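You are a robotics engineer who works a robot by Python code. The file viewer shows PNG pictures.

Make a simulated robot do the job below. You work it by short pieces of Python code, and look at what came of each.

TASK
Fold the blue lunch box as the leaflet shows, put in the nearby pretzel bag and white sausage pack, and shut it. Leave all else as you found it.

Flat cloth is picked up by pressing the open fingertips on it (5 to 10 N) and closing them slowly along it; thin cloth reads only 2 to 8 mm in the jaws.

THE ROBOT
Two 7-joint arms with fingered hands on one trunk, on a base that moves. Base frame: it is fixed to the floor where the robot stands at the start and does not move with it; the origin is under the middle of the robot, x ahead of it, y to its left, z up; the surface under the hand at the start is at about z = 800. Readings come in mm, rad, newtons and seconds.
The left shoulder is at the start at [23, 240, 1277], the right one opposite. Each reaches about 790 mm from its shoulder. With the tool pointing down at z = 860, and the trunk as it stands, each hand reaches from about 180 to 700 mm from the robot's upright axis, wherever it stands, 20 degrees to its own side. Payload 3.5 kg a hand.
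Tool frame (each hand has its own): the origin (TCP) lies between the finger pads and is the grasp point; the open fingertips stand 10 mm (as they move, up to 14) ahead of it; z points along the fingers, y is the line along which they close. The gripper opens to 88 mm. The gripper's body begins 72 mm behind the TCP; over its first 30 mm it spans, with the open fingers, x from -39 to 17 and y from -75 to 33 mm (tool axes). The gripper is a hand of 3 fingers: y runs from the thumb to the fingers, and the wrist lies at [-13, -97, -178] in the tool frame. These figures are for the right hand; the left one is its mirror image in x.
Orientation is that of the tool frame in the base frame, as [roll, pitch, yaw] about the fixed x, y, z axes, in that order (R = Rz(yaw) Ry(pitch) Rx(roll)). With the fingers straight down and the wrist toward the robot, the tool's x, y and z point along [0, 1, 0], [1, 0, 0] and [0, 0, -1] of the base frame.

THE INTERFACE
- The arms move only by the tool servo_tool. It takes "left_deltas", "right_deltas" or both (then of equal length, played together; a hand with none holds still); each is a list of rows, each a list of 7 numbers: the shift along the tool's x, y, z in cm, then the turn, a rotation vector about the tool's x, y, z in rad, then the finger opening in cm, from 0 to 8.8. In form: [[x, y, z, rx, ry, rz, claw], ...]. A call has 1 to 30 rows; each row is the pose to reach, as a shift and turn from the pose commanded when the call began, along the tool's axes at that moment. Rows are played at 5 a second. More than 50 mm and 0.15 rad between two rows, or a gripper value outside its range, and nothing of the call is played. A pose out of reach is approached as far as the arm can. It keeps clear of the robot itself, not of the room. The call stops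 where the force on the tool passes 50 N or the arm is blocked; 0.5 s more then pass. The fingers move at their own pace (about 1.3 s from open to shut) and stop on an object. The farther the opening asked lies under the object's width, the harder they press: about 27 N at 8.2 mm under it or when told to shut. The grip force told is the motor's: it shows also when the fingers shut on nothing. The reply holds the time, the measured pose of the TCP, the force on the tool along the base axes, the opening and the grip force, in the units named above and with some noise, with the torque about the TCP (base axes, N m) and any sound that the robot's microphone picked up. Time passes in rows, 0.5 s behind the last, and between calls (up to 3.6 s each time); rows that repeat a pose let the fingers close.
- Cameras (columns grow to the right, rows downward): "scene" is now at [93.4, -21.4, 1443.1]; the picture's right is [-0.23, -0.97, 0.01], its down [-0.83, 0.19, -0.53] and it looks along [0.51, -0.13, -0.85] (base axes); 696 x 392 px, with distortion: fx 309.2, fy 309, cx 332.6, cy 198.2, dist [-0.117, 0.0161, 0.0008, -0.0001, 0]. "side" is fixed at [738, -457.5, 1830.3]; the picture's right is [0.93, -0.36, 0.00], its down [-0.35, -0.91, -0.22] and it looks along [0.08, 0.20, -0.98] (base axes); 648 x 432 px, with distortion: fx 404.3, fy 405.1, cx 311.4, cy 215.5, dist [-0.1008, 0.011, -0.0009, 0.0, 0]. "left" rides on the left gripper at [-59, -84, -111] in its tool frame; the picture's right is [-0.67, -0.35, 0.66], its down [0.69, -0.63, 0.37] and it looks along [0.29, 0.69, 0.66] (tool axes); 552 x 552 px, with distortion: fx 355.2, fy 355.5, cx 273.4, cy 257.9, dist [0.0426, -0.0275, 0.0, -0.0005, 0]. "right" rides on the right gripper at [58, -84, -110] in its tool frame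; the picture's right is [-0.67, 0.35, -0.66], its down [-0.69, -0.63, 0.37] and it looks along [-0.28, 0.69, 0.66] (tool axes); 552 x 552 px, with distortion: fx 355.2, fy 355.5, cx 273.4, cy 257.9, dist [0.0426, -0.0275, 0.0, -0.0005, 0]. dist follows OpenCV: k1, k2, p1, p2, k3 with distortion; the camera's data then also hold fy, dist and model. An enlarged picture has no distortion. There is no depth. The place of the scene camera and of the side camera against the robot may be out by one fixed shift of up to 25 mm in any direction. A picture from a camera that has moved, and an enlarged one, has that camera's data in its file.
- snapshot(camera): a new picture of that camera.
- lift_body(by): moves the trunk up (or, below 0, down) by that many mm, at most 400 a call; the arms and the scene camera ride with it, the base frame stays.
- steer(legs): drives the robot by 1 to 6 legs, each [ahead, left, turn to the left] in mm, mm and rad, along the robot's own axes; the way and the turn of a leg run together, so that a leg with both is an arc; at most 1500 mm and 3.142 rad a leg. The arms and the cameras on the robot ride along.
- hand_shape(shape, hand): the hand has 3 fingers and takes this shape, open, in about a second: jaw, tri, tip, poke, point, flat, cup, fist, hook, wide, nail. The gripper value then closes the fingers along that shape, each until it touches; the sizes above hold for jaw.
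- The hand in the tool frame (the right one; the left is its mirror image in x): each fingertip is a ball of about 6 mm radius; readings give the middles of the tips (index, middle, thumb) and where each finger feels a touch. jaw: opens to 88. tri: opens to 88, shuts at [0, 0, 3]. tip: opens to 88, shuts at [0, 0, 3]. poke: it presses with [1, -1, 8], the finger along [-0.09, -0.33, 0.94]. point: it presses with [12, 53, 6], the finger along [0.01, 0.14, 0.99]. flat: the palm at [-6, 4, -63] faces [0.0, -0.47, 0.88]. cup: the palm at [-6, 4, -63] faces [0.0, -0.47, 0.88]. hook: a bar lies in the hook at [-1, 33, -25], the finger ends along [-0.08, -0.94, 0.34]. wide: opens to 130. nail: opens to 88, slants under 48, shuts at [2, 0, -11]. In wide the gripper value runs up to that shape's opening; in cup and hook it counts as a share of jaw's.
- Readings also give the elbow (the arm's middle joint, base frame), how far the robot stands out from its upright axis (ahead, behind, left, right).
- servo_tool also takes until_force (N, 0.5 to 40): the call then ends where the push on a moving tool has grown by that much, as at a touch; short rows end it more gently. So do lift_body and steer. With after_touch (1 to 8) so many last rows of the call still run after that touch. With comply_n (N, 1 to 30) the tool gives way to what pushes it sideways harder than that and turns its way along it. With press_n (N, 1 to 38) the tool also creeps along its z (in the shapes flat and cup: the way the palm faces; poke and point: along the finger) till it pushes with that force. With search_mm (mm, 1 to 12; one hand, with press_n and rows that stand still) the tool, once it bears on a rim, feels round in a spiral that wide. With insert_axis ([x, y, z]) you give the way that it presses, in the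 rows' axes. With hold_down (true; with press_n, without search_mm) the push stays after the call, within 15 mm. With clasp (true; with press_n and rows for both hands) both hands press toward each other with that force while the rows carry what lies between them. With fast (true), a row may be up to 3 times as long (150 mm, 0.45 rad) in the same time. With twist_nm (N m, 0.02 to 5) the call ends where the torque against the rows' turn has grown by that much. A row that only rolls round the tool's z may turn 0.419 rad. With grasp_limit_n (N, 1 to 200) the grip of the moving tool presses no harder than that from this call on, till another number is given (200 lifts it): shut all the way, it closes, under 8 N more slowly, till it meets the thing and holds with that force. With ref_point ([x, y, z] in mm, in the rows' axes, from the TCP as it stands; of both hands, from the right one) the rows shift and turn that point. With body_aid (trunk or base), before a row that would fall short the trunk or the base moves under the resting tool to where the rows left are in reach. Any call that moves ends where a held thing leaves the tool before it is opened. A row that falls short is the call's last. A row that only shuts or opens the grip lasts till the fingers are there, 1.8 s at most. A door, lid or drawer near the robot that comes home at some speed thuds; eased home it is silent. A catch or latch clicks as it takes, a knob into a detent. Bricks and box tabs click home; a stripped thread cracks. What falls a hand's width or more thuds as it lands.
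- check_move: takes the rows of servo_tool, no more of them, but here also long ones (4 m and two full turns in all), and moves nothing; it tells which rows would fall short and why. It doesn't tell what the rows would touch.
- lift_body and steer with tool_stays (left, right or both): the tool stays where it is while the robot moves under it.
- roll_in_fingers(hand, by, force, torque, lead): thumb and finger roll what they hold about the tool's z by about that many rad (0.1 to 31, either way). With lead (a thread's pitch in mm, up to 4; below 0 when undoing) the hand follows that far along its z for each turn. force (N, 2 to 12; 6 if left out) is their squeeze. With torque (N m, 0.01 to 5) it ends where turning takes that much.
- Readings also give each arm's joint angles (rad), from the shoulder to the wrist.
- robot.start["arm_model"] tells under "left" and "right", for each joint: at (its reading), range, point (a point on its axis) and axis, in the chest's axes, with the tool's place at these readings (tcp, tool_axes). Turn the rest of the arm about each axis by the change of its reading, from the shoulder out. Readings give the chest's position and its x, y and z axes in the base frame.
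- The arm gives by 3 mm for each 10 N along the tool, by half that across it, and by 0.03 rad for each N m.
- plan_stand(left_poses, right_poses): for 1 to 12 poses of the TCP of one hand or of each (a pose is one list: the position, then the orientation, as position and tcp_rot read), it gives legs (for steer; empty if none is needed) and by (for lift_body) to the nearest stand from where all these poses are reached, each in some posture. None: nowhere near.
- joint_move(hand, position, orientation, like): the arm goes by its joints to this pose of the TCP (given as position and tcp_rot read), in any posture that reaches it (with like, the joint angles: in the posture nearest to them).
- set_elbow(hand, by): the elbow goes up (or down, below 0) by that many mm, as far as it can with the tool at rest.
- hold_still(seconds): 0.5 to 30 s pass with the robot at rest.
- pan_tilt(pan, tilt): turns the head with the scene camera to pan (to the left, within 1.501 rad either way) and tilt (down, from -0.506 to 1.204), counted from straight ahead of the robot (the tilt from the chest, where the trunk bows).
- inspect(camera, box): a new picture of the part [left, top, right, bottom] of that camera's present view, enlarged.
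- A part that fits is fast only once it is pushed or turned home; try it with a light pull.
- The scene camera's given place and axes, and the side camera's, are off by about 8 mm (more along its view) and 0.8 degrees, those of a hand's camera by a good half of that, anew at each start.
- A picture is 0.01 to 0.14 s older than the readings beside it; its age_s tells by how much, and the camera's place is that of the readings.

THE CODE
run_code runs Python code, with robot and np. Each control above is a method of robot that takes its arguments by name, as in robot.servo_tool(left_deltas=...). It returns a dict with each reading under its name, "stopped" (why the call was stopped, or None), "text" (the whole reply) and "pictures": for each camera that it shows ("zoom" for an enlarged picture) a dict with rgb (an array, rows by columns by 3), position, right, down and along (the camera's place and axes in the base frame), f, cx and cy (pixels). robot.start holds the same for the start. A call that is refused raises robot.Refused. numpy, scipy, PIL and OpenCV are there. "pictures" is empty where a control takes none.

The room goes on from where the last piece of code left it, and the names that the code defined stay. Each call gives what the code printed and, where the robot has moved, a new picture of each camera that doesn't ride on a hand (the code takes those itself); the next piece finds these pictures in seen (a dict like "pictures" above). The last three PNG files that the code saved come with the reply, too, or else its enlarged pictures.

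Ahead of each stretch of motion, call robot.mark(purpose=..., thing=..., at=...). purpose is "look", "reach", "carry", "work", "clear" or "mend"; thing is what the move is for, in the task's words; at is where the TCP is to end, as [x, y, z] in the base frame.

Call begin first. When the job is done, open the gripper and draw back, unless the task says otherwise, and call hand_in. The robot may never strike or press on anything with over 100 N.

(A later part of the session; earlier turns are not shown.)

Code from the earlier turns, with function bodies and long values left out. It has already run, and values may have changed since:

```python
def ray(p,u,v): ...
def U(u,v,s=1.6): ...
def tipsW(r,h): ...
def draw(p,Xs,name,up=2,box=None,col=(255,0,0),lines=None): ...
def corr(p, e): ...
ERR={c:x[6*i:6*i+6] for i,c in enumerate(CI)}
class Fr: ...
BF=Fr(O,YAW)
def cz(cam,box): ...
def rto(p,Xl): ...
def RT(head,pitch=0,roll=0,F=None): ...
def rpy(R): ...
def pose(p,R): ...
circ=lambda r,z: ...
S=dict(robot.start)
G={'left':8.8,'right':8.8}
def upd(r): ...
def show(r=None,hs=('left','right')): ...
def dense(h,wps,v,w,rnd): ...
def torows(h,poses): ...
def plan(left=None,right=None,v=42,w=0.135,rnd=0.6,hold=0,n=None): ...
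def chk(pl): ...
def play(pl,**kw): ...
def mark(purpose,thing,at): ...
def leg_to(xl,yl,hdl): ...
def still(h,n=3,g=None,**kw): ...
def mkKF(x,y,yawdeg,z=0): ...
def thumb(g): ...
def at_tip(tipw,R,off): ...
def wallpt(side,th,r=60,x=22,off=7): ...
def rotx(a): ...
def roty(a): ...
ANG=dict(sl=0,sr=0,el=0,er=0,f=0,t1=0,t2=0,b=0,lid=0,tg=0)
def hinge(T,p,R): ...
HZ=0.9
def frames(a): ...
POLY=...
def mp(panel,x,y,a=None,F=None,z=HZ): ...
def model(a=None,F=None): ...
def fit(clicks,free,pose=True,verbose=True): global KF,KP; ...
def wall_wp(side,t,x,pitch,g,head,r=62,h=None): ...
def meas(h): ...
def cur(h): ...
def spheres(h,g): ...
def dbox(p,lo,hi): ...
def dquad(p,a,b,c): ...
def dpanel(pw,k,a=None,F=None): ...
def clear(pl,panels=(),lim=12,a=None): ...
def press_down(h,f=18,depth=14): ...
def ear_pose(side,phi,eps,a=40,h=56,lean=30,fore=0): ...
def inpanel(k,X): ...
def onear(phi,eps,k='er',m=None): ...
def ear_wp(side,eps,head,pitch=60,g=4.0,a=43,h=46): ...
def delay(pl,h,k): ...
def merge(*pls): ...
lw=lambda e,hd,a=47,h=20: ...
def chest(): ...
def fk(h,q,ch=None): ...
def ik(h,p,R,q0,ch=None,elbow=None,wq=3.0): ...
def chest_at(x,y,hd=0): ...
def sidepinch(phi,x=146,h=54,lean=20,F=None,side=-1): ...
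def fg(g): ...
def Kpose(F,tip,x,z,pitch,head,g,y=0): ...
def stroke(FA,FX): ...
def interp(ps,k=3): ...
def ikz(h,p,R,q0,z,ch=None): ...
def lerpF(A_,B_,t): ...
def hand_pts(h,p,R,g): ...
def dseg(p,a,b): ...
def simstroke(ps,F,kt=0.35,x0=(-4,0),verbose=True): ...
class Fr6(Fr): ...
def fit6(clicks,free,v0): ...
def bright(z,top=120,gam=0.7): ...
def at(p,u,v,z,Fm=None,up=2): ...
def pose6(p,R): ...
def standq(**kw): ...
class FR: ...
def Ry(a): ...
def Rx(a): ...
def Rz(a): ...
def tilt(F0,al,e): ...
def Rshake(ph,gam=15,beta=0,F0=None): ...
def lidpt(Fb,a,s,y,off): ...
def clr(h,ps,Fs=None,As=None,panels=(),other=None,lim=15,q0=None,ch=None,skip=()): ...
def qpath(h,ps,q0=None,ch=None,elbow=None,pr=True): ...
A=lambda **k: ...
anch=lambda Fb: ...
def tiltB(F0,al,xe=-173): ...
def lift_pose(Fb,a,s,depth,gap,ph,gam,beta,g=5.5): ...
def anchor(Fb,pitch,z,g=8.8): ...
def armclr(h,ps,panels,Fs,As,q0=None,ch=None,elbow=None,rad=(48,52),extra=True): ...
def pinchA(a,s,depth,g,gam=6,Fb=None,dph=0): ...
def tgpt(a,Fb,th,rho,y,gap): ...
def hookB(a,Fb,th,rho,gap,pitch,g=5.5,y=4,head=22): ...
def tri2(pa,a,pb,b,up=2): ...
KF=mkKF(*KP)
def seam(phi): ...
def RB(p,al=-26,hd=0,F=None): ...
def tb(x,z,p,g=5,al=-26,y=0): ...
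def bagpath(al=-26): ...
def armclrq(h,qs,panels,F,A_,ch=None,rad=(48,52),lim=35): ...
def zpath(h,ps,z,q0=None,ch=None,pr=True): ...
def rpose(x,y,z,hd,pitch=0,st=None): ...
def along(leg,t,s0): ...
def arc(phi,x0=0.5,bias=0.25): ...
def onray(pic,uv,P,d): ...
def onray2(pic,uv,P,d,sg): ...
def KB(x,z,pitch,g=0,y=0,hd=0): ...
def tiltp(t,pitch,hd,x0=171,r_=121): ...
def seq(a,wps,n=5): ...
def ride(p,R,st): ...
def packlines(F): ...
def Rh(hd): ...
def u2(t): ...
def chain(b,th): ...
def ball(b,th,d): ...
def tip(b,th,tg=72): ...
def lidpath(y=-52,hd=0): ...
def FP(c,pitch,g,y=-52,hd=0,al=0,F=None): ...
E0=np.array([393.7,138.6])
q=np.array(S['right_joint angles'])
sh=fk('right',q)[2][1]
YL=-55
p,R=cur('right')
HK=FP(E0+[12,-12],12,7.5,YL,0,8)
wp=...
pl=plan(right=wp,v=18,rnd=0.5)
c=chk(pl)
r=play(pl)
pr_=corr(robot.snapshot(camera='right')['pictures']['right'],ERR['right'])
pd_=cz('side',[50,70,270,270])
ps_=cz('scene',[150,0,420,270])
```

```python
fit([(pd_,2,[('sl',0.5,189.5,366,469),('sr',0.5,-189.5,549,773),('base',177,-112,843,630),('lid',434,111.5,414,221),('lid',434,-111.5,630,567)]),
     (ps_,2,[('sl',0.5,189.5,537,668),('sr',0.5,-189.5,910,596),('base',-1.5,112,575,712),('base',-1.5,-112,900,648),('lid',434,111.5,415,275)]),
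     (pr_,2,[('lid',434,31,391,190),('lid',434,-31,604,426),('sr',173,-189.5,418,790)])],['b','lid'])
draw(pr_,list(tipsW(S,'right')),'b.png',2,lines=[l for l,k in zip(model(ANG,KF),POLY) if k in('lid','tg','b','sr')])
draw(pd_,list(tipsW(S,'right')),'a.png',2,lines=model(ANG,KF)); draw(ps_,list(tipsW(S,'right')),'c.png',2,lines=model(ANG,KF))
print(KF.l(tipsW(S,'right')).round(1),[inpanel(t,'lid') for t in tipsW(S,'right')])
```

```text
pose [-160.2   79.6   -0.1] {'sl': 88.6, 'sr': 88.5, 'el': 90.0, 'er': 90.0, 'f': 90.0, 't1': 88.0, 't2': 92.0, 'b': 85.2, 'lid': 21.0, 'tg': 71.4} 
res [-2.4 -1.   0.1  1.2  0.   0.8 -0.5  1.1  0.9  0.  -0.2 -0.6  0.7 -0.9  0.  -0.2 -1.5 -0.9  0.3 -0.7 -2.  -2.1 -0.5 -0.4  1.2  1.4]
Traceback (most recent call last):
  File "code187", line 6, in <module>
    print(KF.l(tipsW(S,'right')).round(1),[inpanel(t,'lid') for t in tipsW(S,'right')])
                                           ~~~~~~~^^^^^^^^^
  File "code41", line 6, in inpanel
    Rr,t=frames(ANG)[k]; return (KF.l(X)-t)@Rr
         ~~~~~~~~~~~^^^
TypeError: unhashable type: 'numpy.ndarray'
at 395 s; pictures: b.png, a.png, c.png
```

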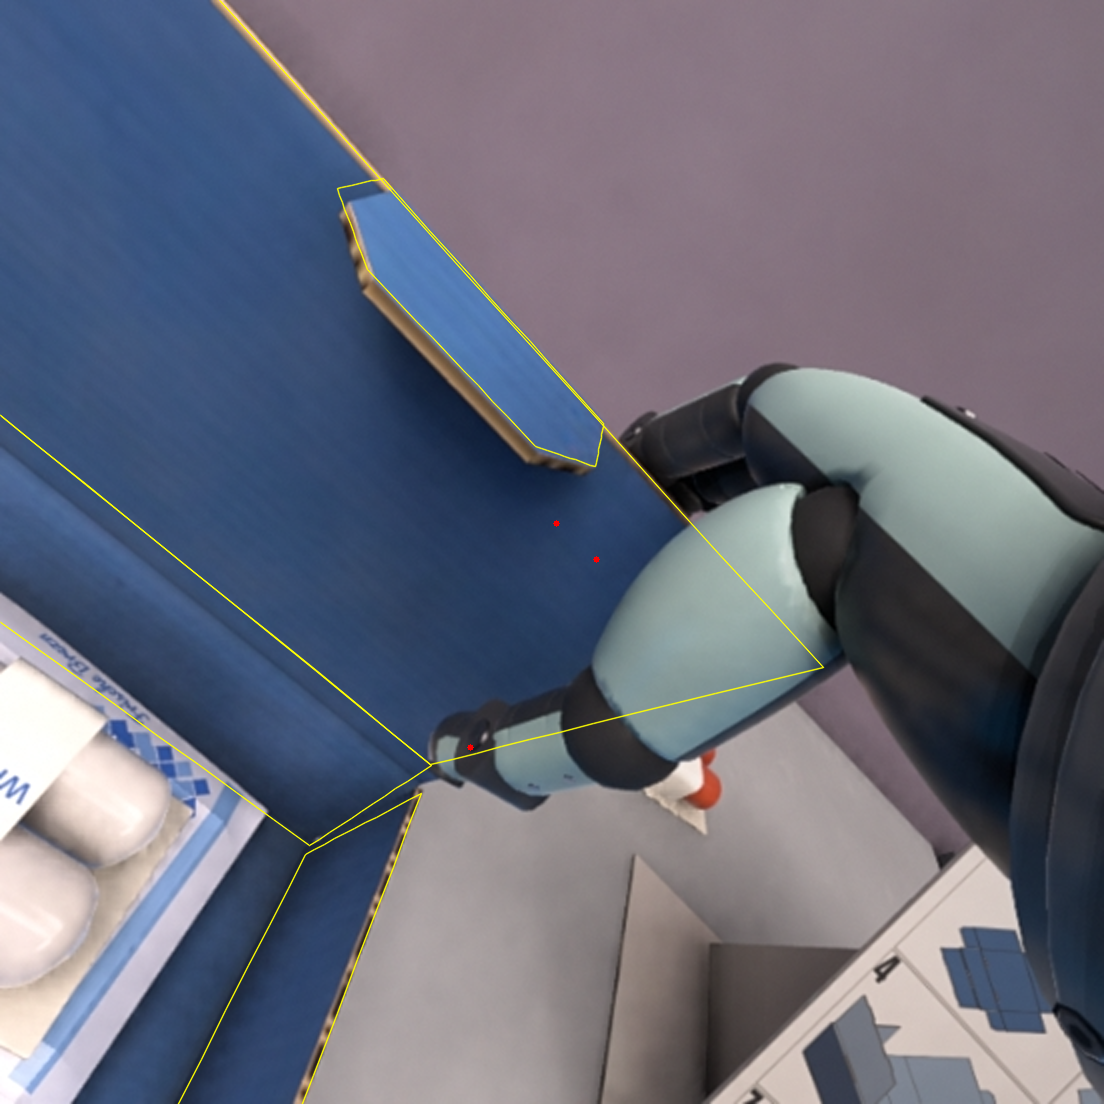

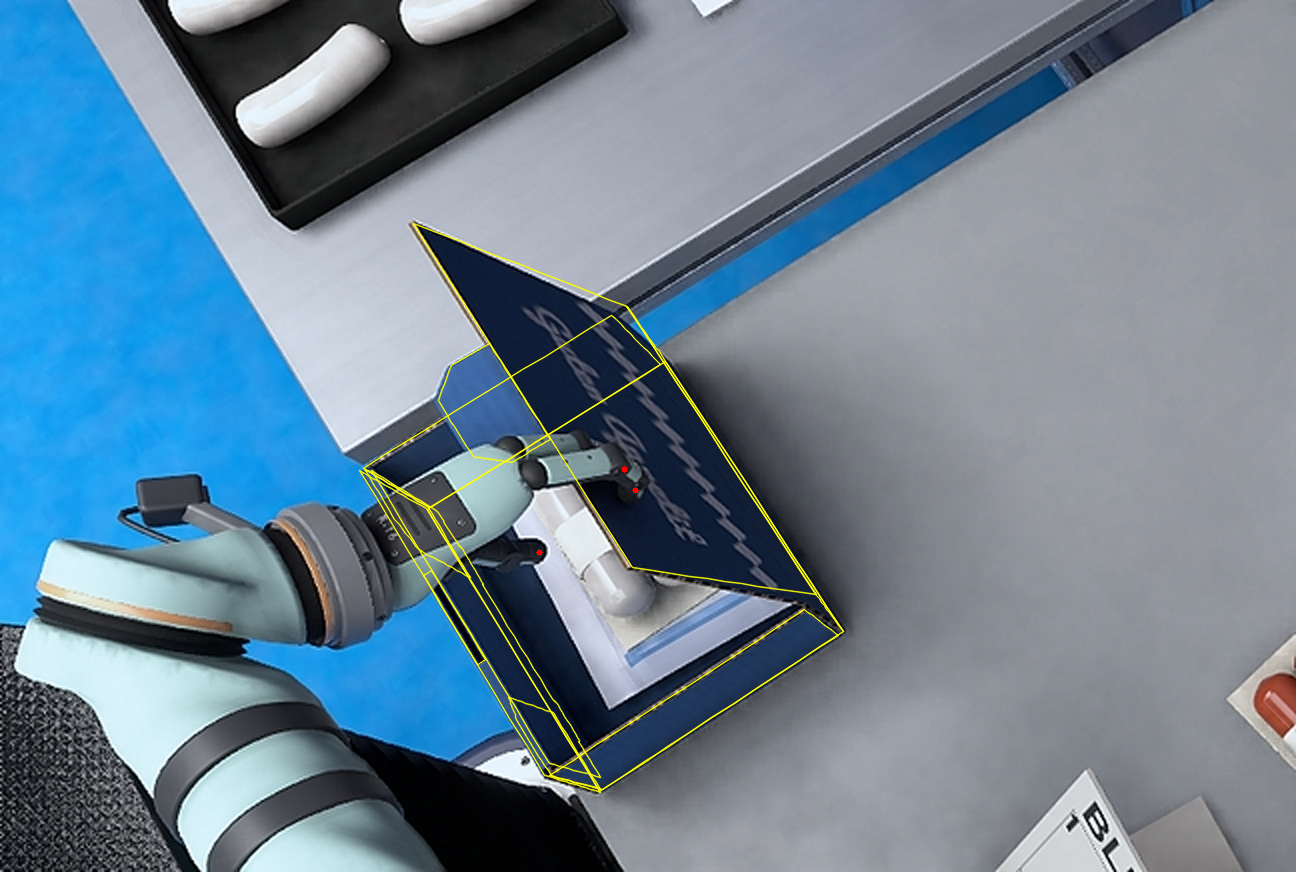

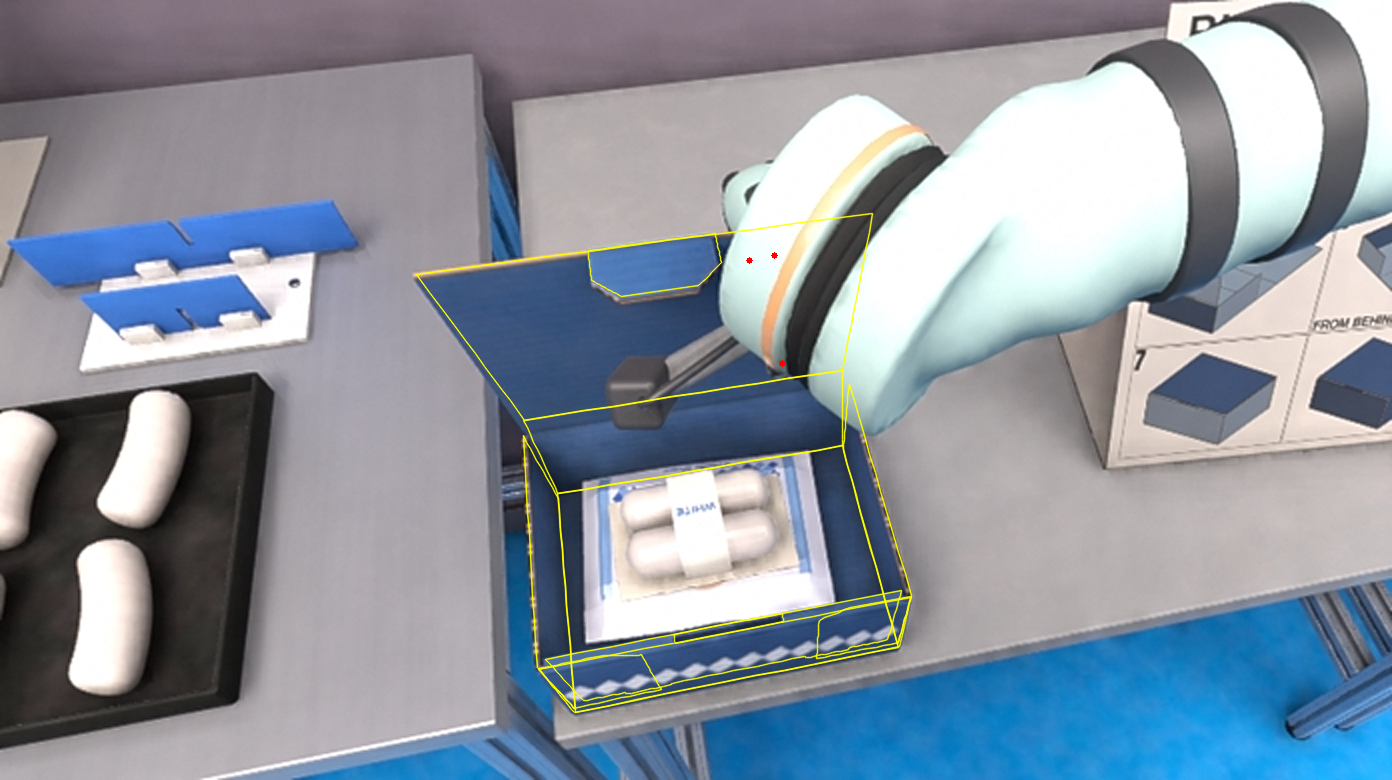

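```python
E1=KF.l(mp('lid',434,-55))[[0,2]]; print('edge',E1,'crease',KF.l(mp('lid',258,-55)))
for uv in[(0,447),(200,610),(415,783)]:
    o,v=ray(pr_,*U(*uv,2)); o=KF.l(o); v=v@KF.R
    print(uv,[ (o+v*(x-o[0])/v[0]).round(1).tolist() for x in (174,178,184)])
p,R=cur('right'); C=KF.l(p+R@fg(5.0))[[0,2]]; print('ball',C)
for b in (85,88,91):
    H2=np.array([177,1.5])+81*u2(b); v=E1-H2; th=np.degrees(np.arctan2(v[1],v[0])); print(b,th.round(1),np.linalg.norm(v).round(1),'ball along',((C-H2)@u2(th)).round(1),'off',((C-H2)@u2(th-90)).round(1))
```

```text
edge [134.464 250.586] crease [183.724 -55.     81.62 ]
(0, 447) [[174.0, 74.2, 81.5], [178.0, 75.8, 76.6], [184.0, 78.2, 69.2]]
(200, 610) [[174.0, -4.9, 79.9], [178.0, -5.1, 74.9], [184.0, -5.4, 67.5]]
(415, 783) [[174.0, -109.4, 79.6], [178.0, -111.9, 74.6], [184.0, -115.8, 67.1]]
ball [148.797 218.655]
85 106.4 175.5 ball along 140.9 off 4.7
88 105.1 174.1 ball along 139.6 off 5.5
91 103.7 173.1 ball along 138.6 off 6.3
at 395 s; pictures: none, as the robot has not moved
```

```python
def chain(b,th):
    H2=np.array([177.5,1.5])+79.5*u2(b); return H2,H2+175.5*u2(th)
def pin(b,th,pitch,hd=1,r_=140,y=None):
    P=chain(b,th)[0]+r_*u2(th); R=RT(hd,pitch,F=KF); return (KF.w((P[0],YP if y is None else y,P[1]))-3*R[:,2],R,0)
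p,R=cur('right'); YP=KF.l(p)[1]; print(KF.l(p+24.5*R[:,1]).round(1),KF.l(pin(91,104,15)[0]).round(1))
mark('work','blue lunch box lid',pin(80,140,33)[0])
rows=[[0,dy/10,0,0,0,0,g] for dy,g in [(5,4.2),(11,3.0),(17,1.8),(22,0.7),(24.5,0),(24.5,0)]]
r=upd(robot.servo_tool(right_deltas=rows,grasp_limit_n=20)); G['right']=0; show(r,('right',))
wp=[pin(86,110,18),pin(82,118,23,2),pin(80,128,28,2),pin(80,140,34,2)]
pl=plan(right=wp,v=9,rnd=0.4,hold=2); c=chk(pl); print(len(pl['right']),c.split('\n')[0]); qs=qpath('right',pl['right'],pr=False); print(qs[-1].round(2))
if c.startswith('every'):
    r=play(pl); show(r,('right',)); print(KF.l(tipsW(S,'right')).round(1),'mean F',(np.array(S['right_mean force'])@KF.R).round(2))
    ANG.update(b=80.,lid=60.)
    pr_=corr(robot.snapshot(camera='right')['pictures']['right'],ERR['right']); draw(pr_,list(tipsW(S,'right')),'b.png',2,lines=[l for l,k in zip(model(ANG,KF),POLY) if k in('tg','sr')])
    pd_=cz('side',[50,90,240,270]); draw(pd_,list(tipsW(S,'right')),'a.png',2,lines=model(ANG,KF))
    ps_=cz('scene',[160,60,400,270]); draw(ps_,list(tipsW(S,'right')),'c.png',2,lines=model(ANG,KF))
```

```text
[141.9 -53.6 219.4] [141.5 -53.9 219.7]
 | right_touch: [[5.0, 7.2, 0.5], [-8.1, 5.8, -0.5], [2.1, 3.7, -3.1]]
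 | right joints allow a turn about the tool's z of: [0.524, -5.585]
right tcp [-19.5  26.1 219.5] y [0.97 0.01 0.26] z [ 0.26  0.   -0.97] F [ 0.1 -0.7  1. ] w 17.8 g 20.2 elbow [-171. -273.  391.]
   tips [[-9.1, 31.4, 221.6], [-9.3, 17.3, 221.9], [-20.3, 27.5, 222.4]] q [1.53, 0.78, -1.33, 2.12, 1.23, -1.9, 2.29]
t 396.4 robot [-512.    69.1] -0.2 chest [-509.   73.  381.]
12 every row is in reach
[ 1.3   0.67 -1.54  2.33  0.82 -2.35  2.68]
 | left_mean force: [-0.15, -0.04, -0.42]
 | right_mean force: [-0.72, 2.02, 3.21]
 | right_touch: [[4.2, 6.8, 3.1], [-10.5, 4.7, 3.6], [2.2, 1.9, -1.8]]
 | right joints allow a turn about the tool's z of: [1.047, -3.491]
right tcp [-80.   25.3 174.1] y [0.83 0.03 0.56] z [ 0.56  0.02 -0.83] F [-0.6  2.   3.2] w 9.7 g 20.0 elbow [-182. -268.  298.]
   tips [[-72.3, 29.7, 178.4], [-70.7, 15.7, 178.4], [-82.8, 28.3, 174.2]] q [1.25, 0.67, -1.48, 2.34, 0.82, -2.38, 2.63]
t 398.9 robot [-512.    69.1] -0.2 chest [-510.   74.  378.]
[[ 87.9 -49.8 178.4]
 [ 89.5 -63.8 178.4]
 [ 77.4 -51.2 174.2]] mean F [-0.22  2.13  3.21]
at 399 s; pictures: scene, side, b.png, a.png, c.png
```

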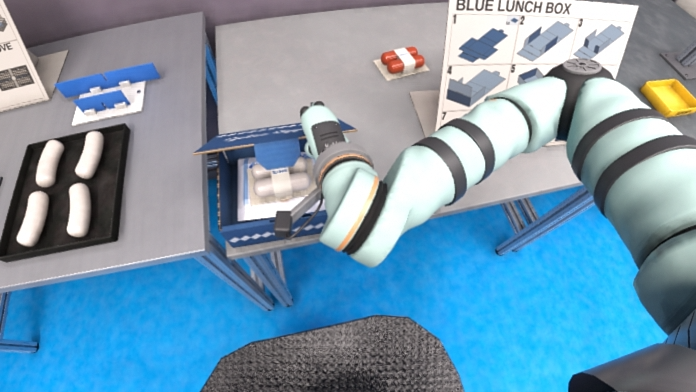

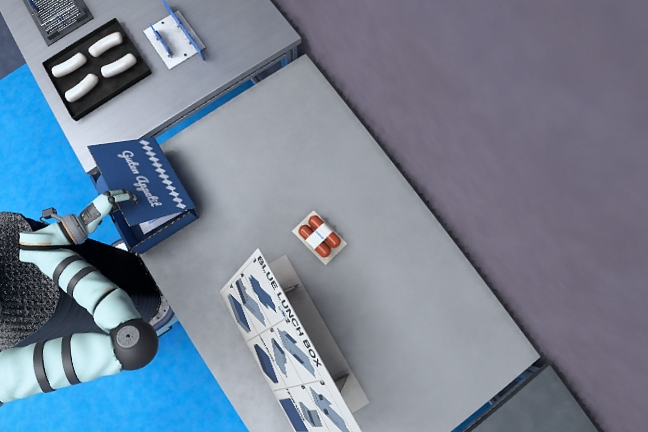

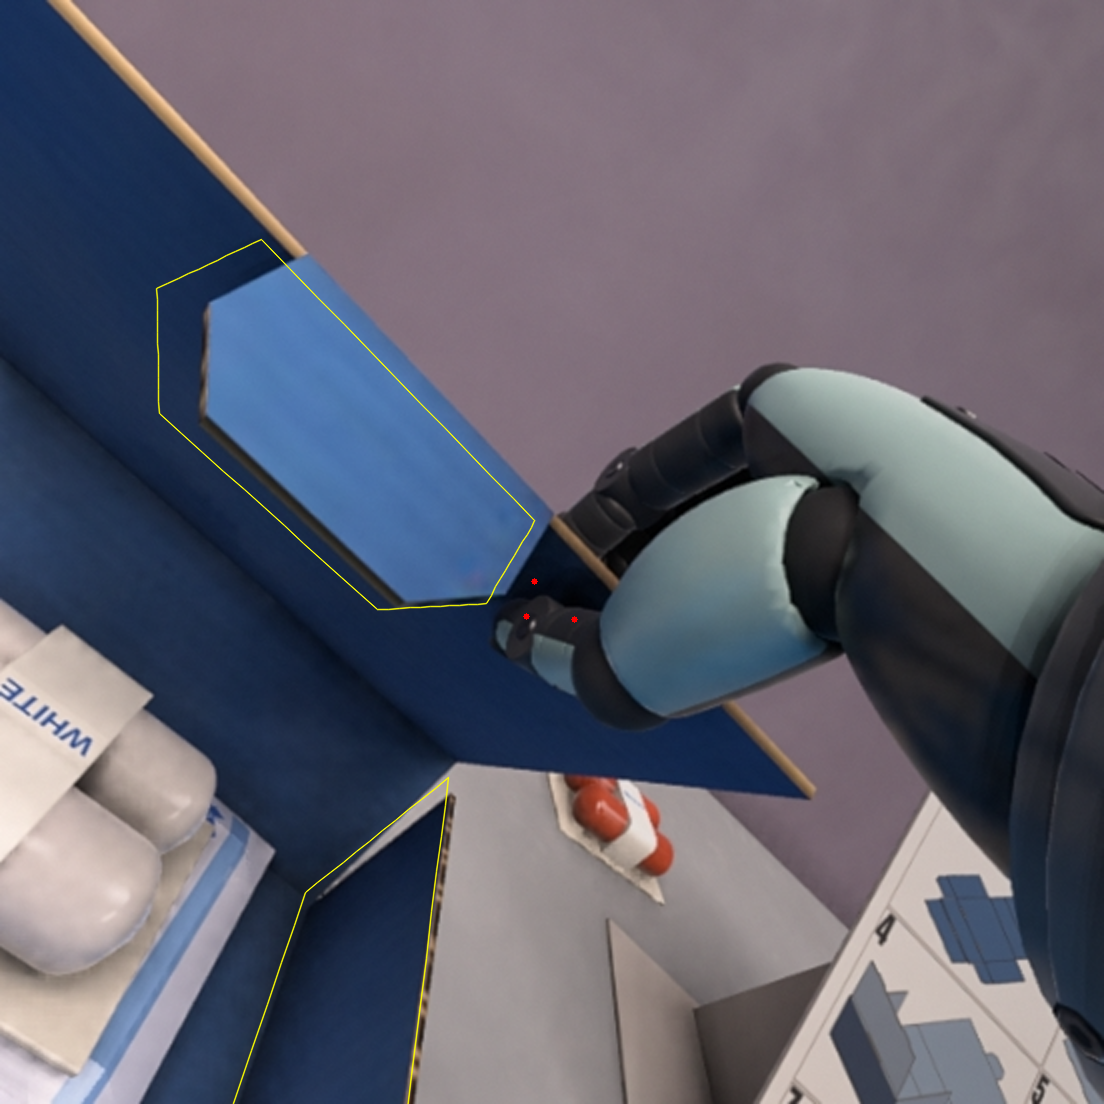

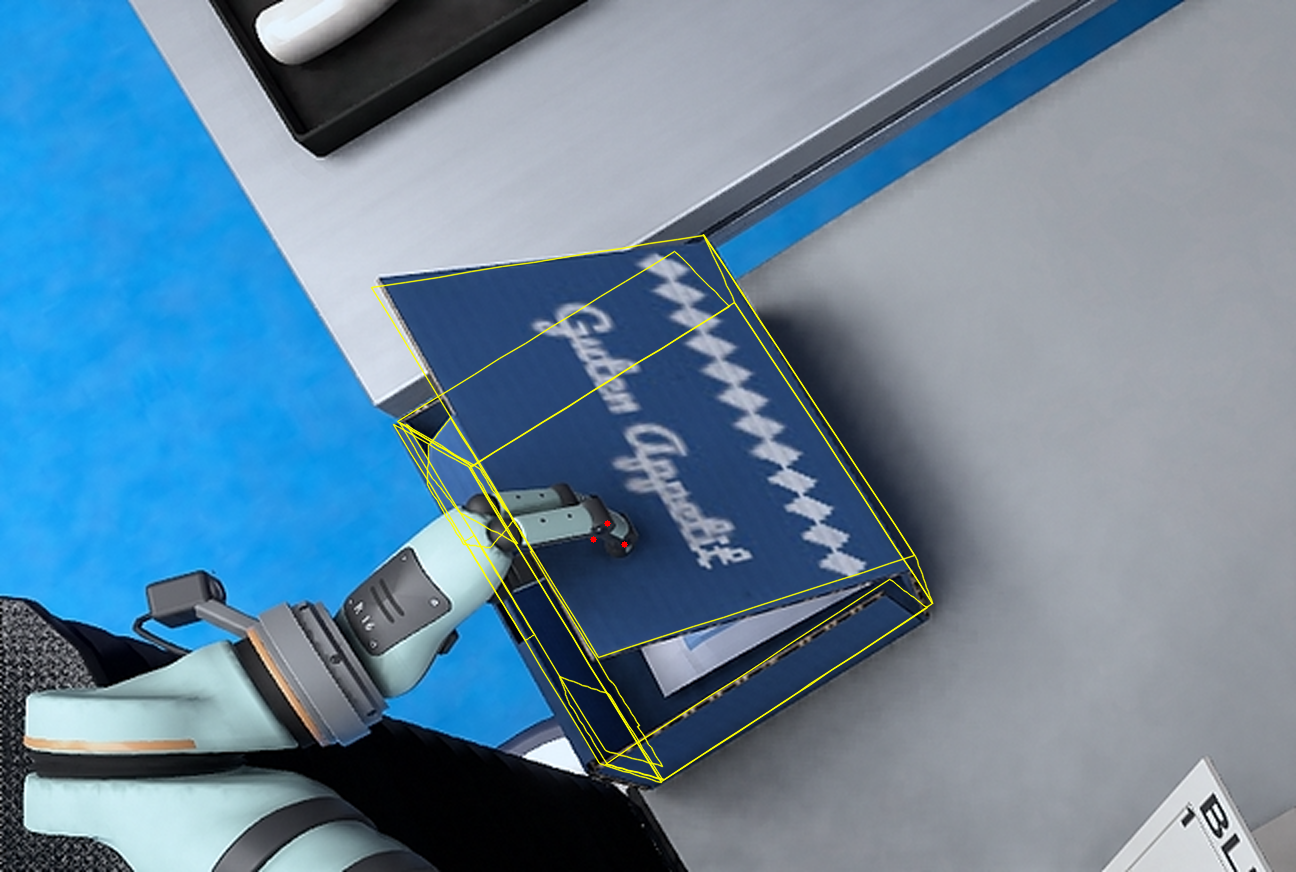

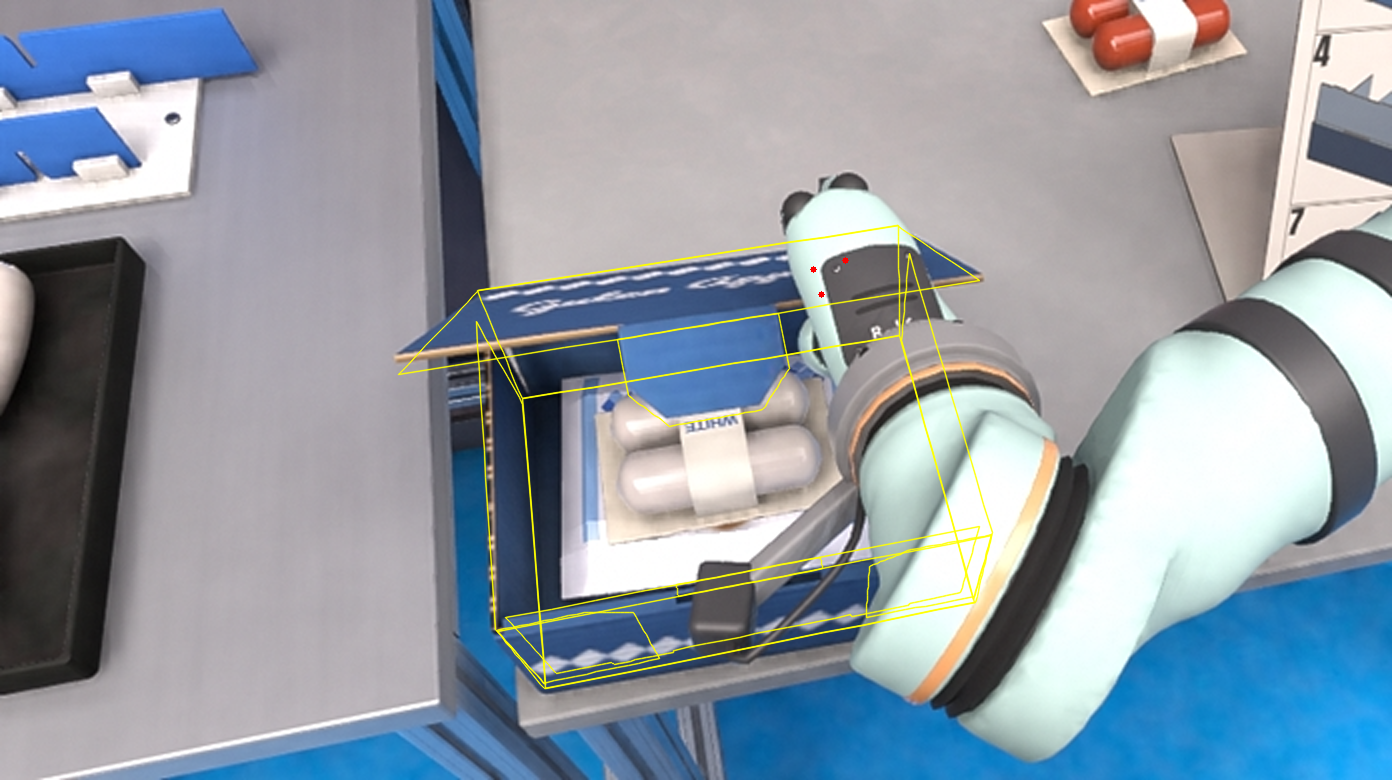

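```python
fit([(pd_,2,[('sr',0.5,-189.5,594,767),('base',177,-112,929,615),('lid',434,111.5,379,278),('lid',434,-111.5,598,658),('lid',258,-111.5,910,568),('lid',258,111.5,708,238)]),
     (ps_,2,[('sl',0.5,189.5,495,632),('base',-1.5,112,541,688),('lid',434,111.5,396,356),('lid',434,-111.5,983,279)]),
     (pr_,2,[('lid',434,31,306,254),('lid',434,-31,552,518),('lid',434,-111.5,815,795),('sr',173,-189.5,453,797),('lid',258,-111.5,454,763),('tg',470,18,200,420),('tg',470,-18,402,603)])],['b','lid','tg'])
draw(pr_,list(tipsW(S,'right')),'b.png',2,lines=[l for l,k in zip(model(ANG,KF),POLY) if k in('lid','tg','b','sr')])
draw(pd_,list(tipsW(S,'right')),'a.png',2,lines=model(ANG,KF)); draw(ps_,list(tipsW(S,'right')),'c.png',2,lines=model(ANG,KF))
print(KF.l(tipsW(S,'right')).round(1),[inpanel('lid',t).round(1) for t in tipsW(S,'right')]); p,R=cur('right'); print('edge in tool',((mp('lid',434,-55)-p)@R).round(1))
```

```text
pose [-163.5   79.7   -1.6] {'sl': 88.6, 'sr': 88.5, 'el': 90.0, 'er': 90.0, 'f': 90.0, 't1': 88.0, 't2': 92.0, 'b': 78.4, 'lid': 60.0, 'tg': 76.9} 
res [ 0.2  1.9 -1.   0.5 -0.3  1.7 -1.3  0.4  1.7 -0.7  1.9  1.4 -0.2 -1.3  2.3  0.5  1.   0.3  0.5 -1.8 -3.1 -3.5  0.1 -1.1  1.1 -0.6  0.8 -0.7  1.9 -3.1 -1.9
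 -2.2 -1.3 -0.9]
[[ 92.4 -47.4 178.4]
 [ 94.5 -61.4 178.4]
 [ 82.  -49.1 174.2]] [array([398.6, -47.4,  -5.3]), array([397.1, -61.4,  -6.7]), array([403.6, -49.1,   4.8])]
edge in tool [ -1.5  -6.3 -32.1]
at 399 s; pictures: b.png, a.png, c.png
```

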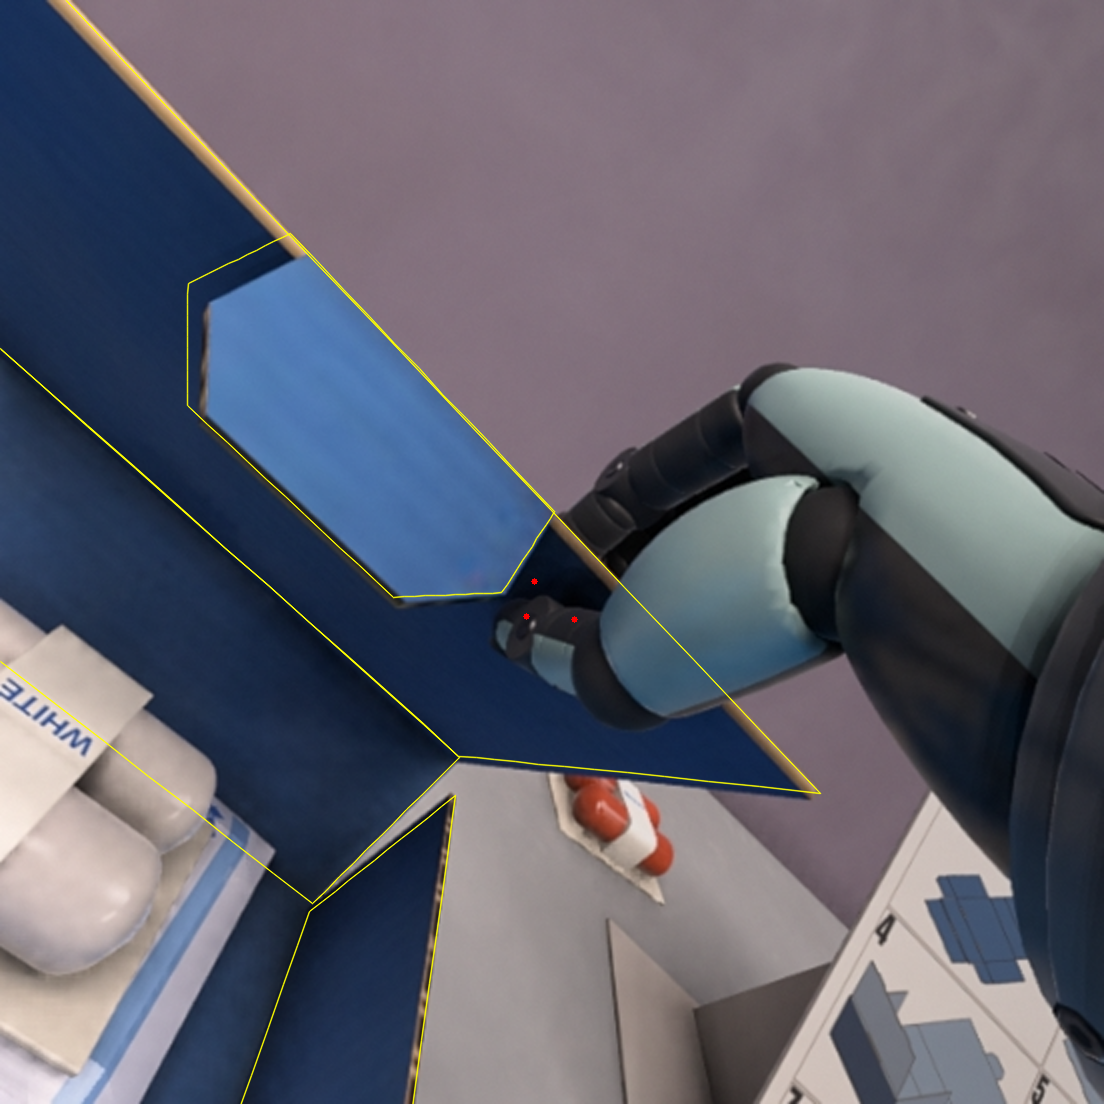

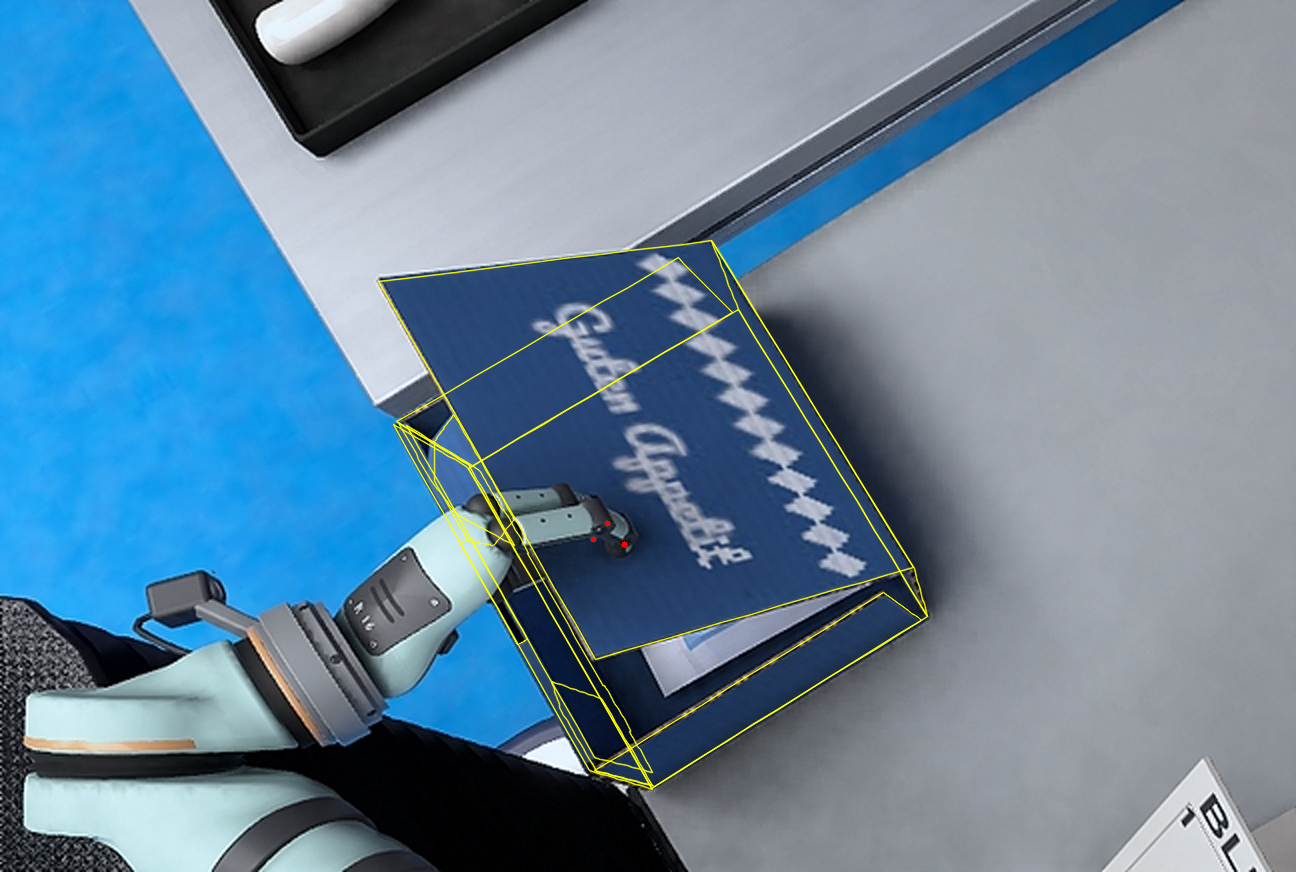

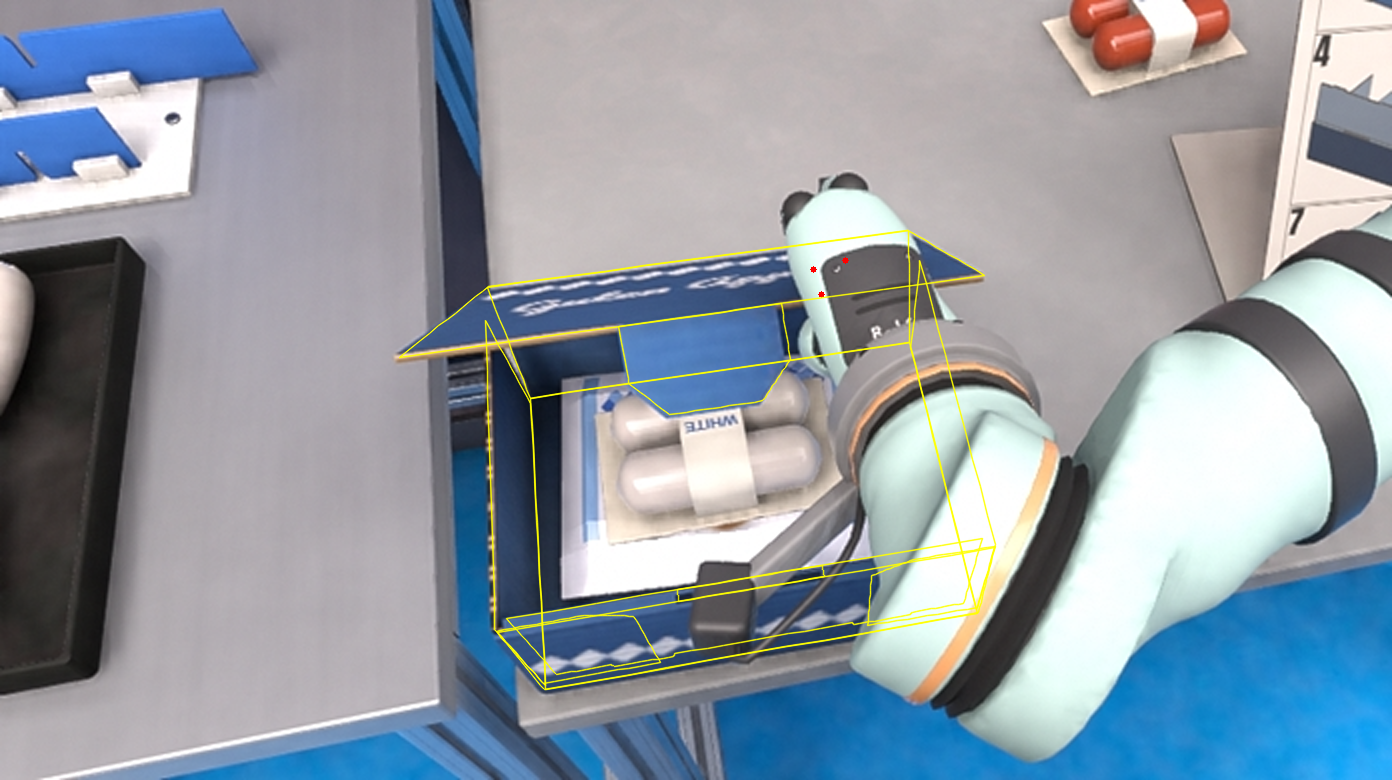

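```python
def chain(b,th):
    H2=np.array([177,HZ])+81*u2(b); return H2,H2+176*u2(th)
def ball(b,th,d,off=6.6): H2,E=chain(b,th); return E-d*u2(th)+off*u2(th-90)
p,R=cur('right'); print('now',KF.l(p+R@(fg(0.3)+[-2,0,0])).round(1),'model',ball(78.4,138.4,36).round(1))
for tg in(72,77): print(tg,[tip(b,th,tg).round(1) for b,th in[(79,163),(79.5,165.5),(80,168),(80,169.5)]])
YL=-54
wp=[FP(ball(79,145,36.3),36,1.0,YL,3),FP(ball(79,154,38),31,2.5,YL,3),FP(ball(79.3,164,40),22,3.6,YL,3)]
pl=plan(right=wp,v=8,w=0.05,rnd=0.4,hold=2); c=chk(pl); print(len(pl['right']),c.split('\n')[0]); qs=qpath('right',pl['right'],pr=False); print(qs[-1].round(2))
if c.startswith('every'):
    mark('work','blue lunch box lid',wp[-1][0])
    r=play(pl,grasp_limit_n=200); show(r,('right',)); print(KF.l(tipsW(S,'right')).round(1),'mean F',(np.array(S['right_mean force'])@KF.R).round(2))
    ANG.update(b=79.3,lid=84.7)
    pr_=corr(robot.snapshot(camera='right')['pictures']['right'],ERR['right']); draw(pr_,list(tipsW(S,'right')),'b.png',2)
    pd_=cz('side',[50,110,230,270]); draw(pd_,list(tipsW(S,'right')),'a.png',2,lines=model(ANG,KF))
    ps_=cz('scene',[190,120,380,260]); draw(ps_,list(tipsW(S,'right')),'c.png',2)
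```

```text
now [ 92.7 -53.6 176.3] model [ 93.  178.1]
72 [array([  3.3, 102.9]), array([ 1.8, 94.8]), array([ 0.7, 86.6]), array([ 0.6, 81.6])]
77 [array([  5.9, 101.3]), array([ 4.5, 93.2]), array([ 3.4, 85.2]), array([ 3.4, 80.3])]
13 every row is in reach
[ 1.12  0.63 -1.48  2.35  0.91 -2.4   2.66]
 | left_mean force: [-0.05, 0.09, 0.22]
 | right_mean force: [0.72, -0.04, 1.01]
 | right_touch: [[5.0, 21.2, 6.9], [-6.7, 24.3, 10.4], [0.6, -25.8, -27.1]]
 | right joints allow a turn about the tool's z of: [0.873, -3.142]
right tcp [-122.9   26.4  117. ] y [0.93 0.02 0.38] z [ 0.37  0.01 -0.93] F [0.7 0.4 1.2] w 36.5 g 0.1 elbow [-217. -269.  225.]
   tips [[-99.5, 32.3, 121.8], [-98.5, 17.3, 123.8], [-145.5, 26.5, 105.3]] q [0.99, 0.59, -1.36, 2.35, 0.83, -2.4, 2.5]
t 401.9 robot [-512.    69.1] -0.2 chest [-509.   73.  378.]
[[ 65.2 -45.6 121.8]
 [ 66.6 -60.6 123.8]
 [ 19.4 -52.7 105.3]] mean F [ 0.7  -0.19  1.01]
at 402 s; pictures: scene, side, b.png, a.png, c.png
```

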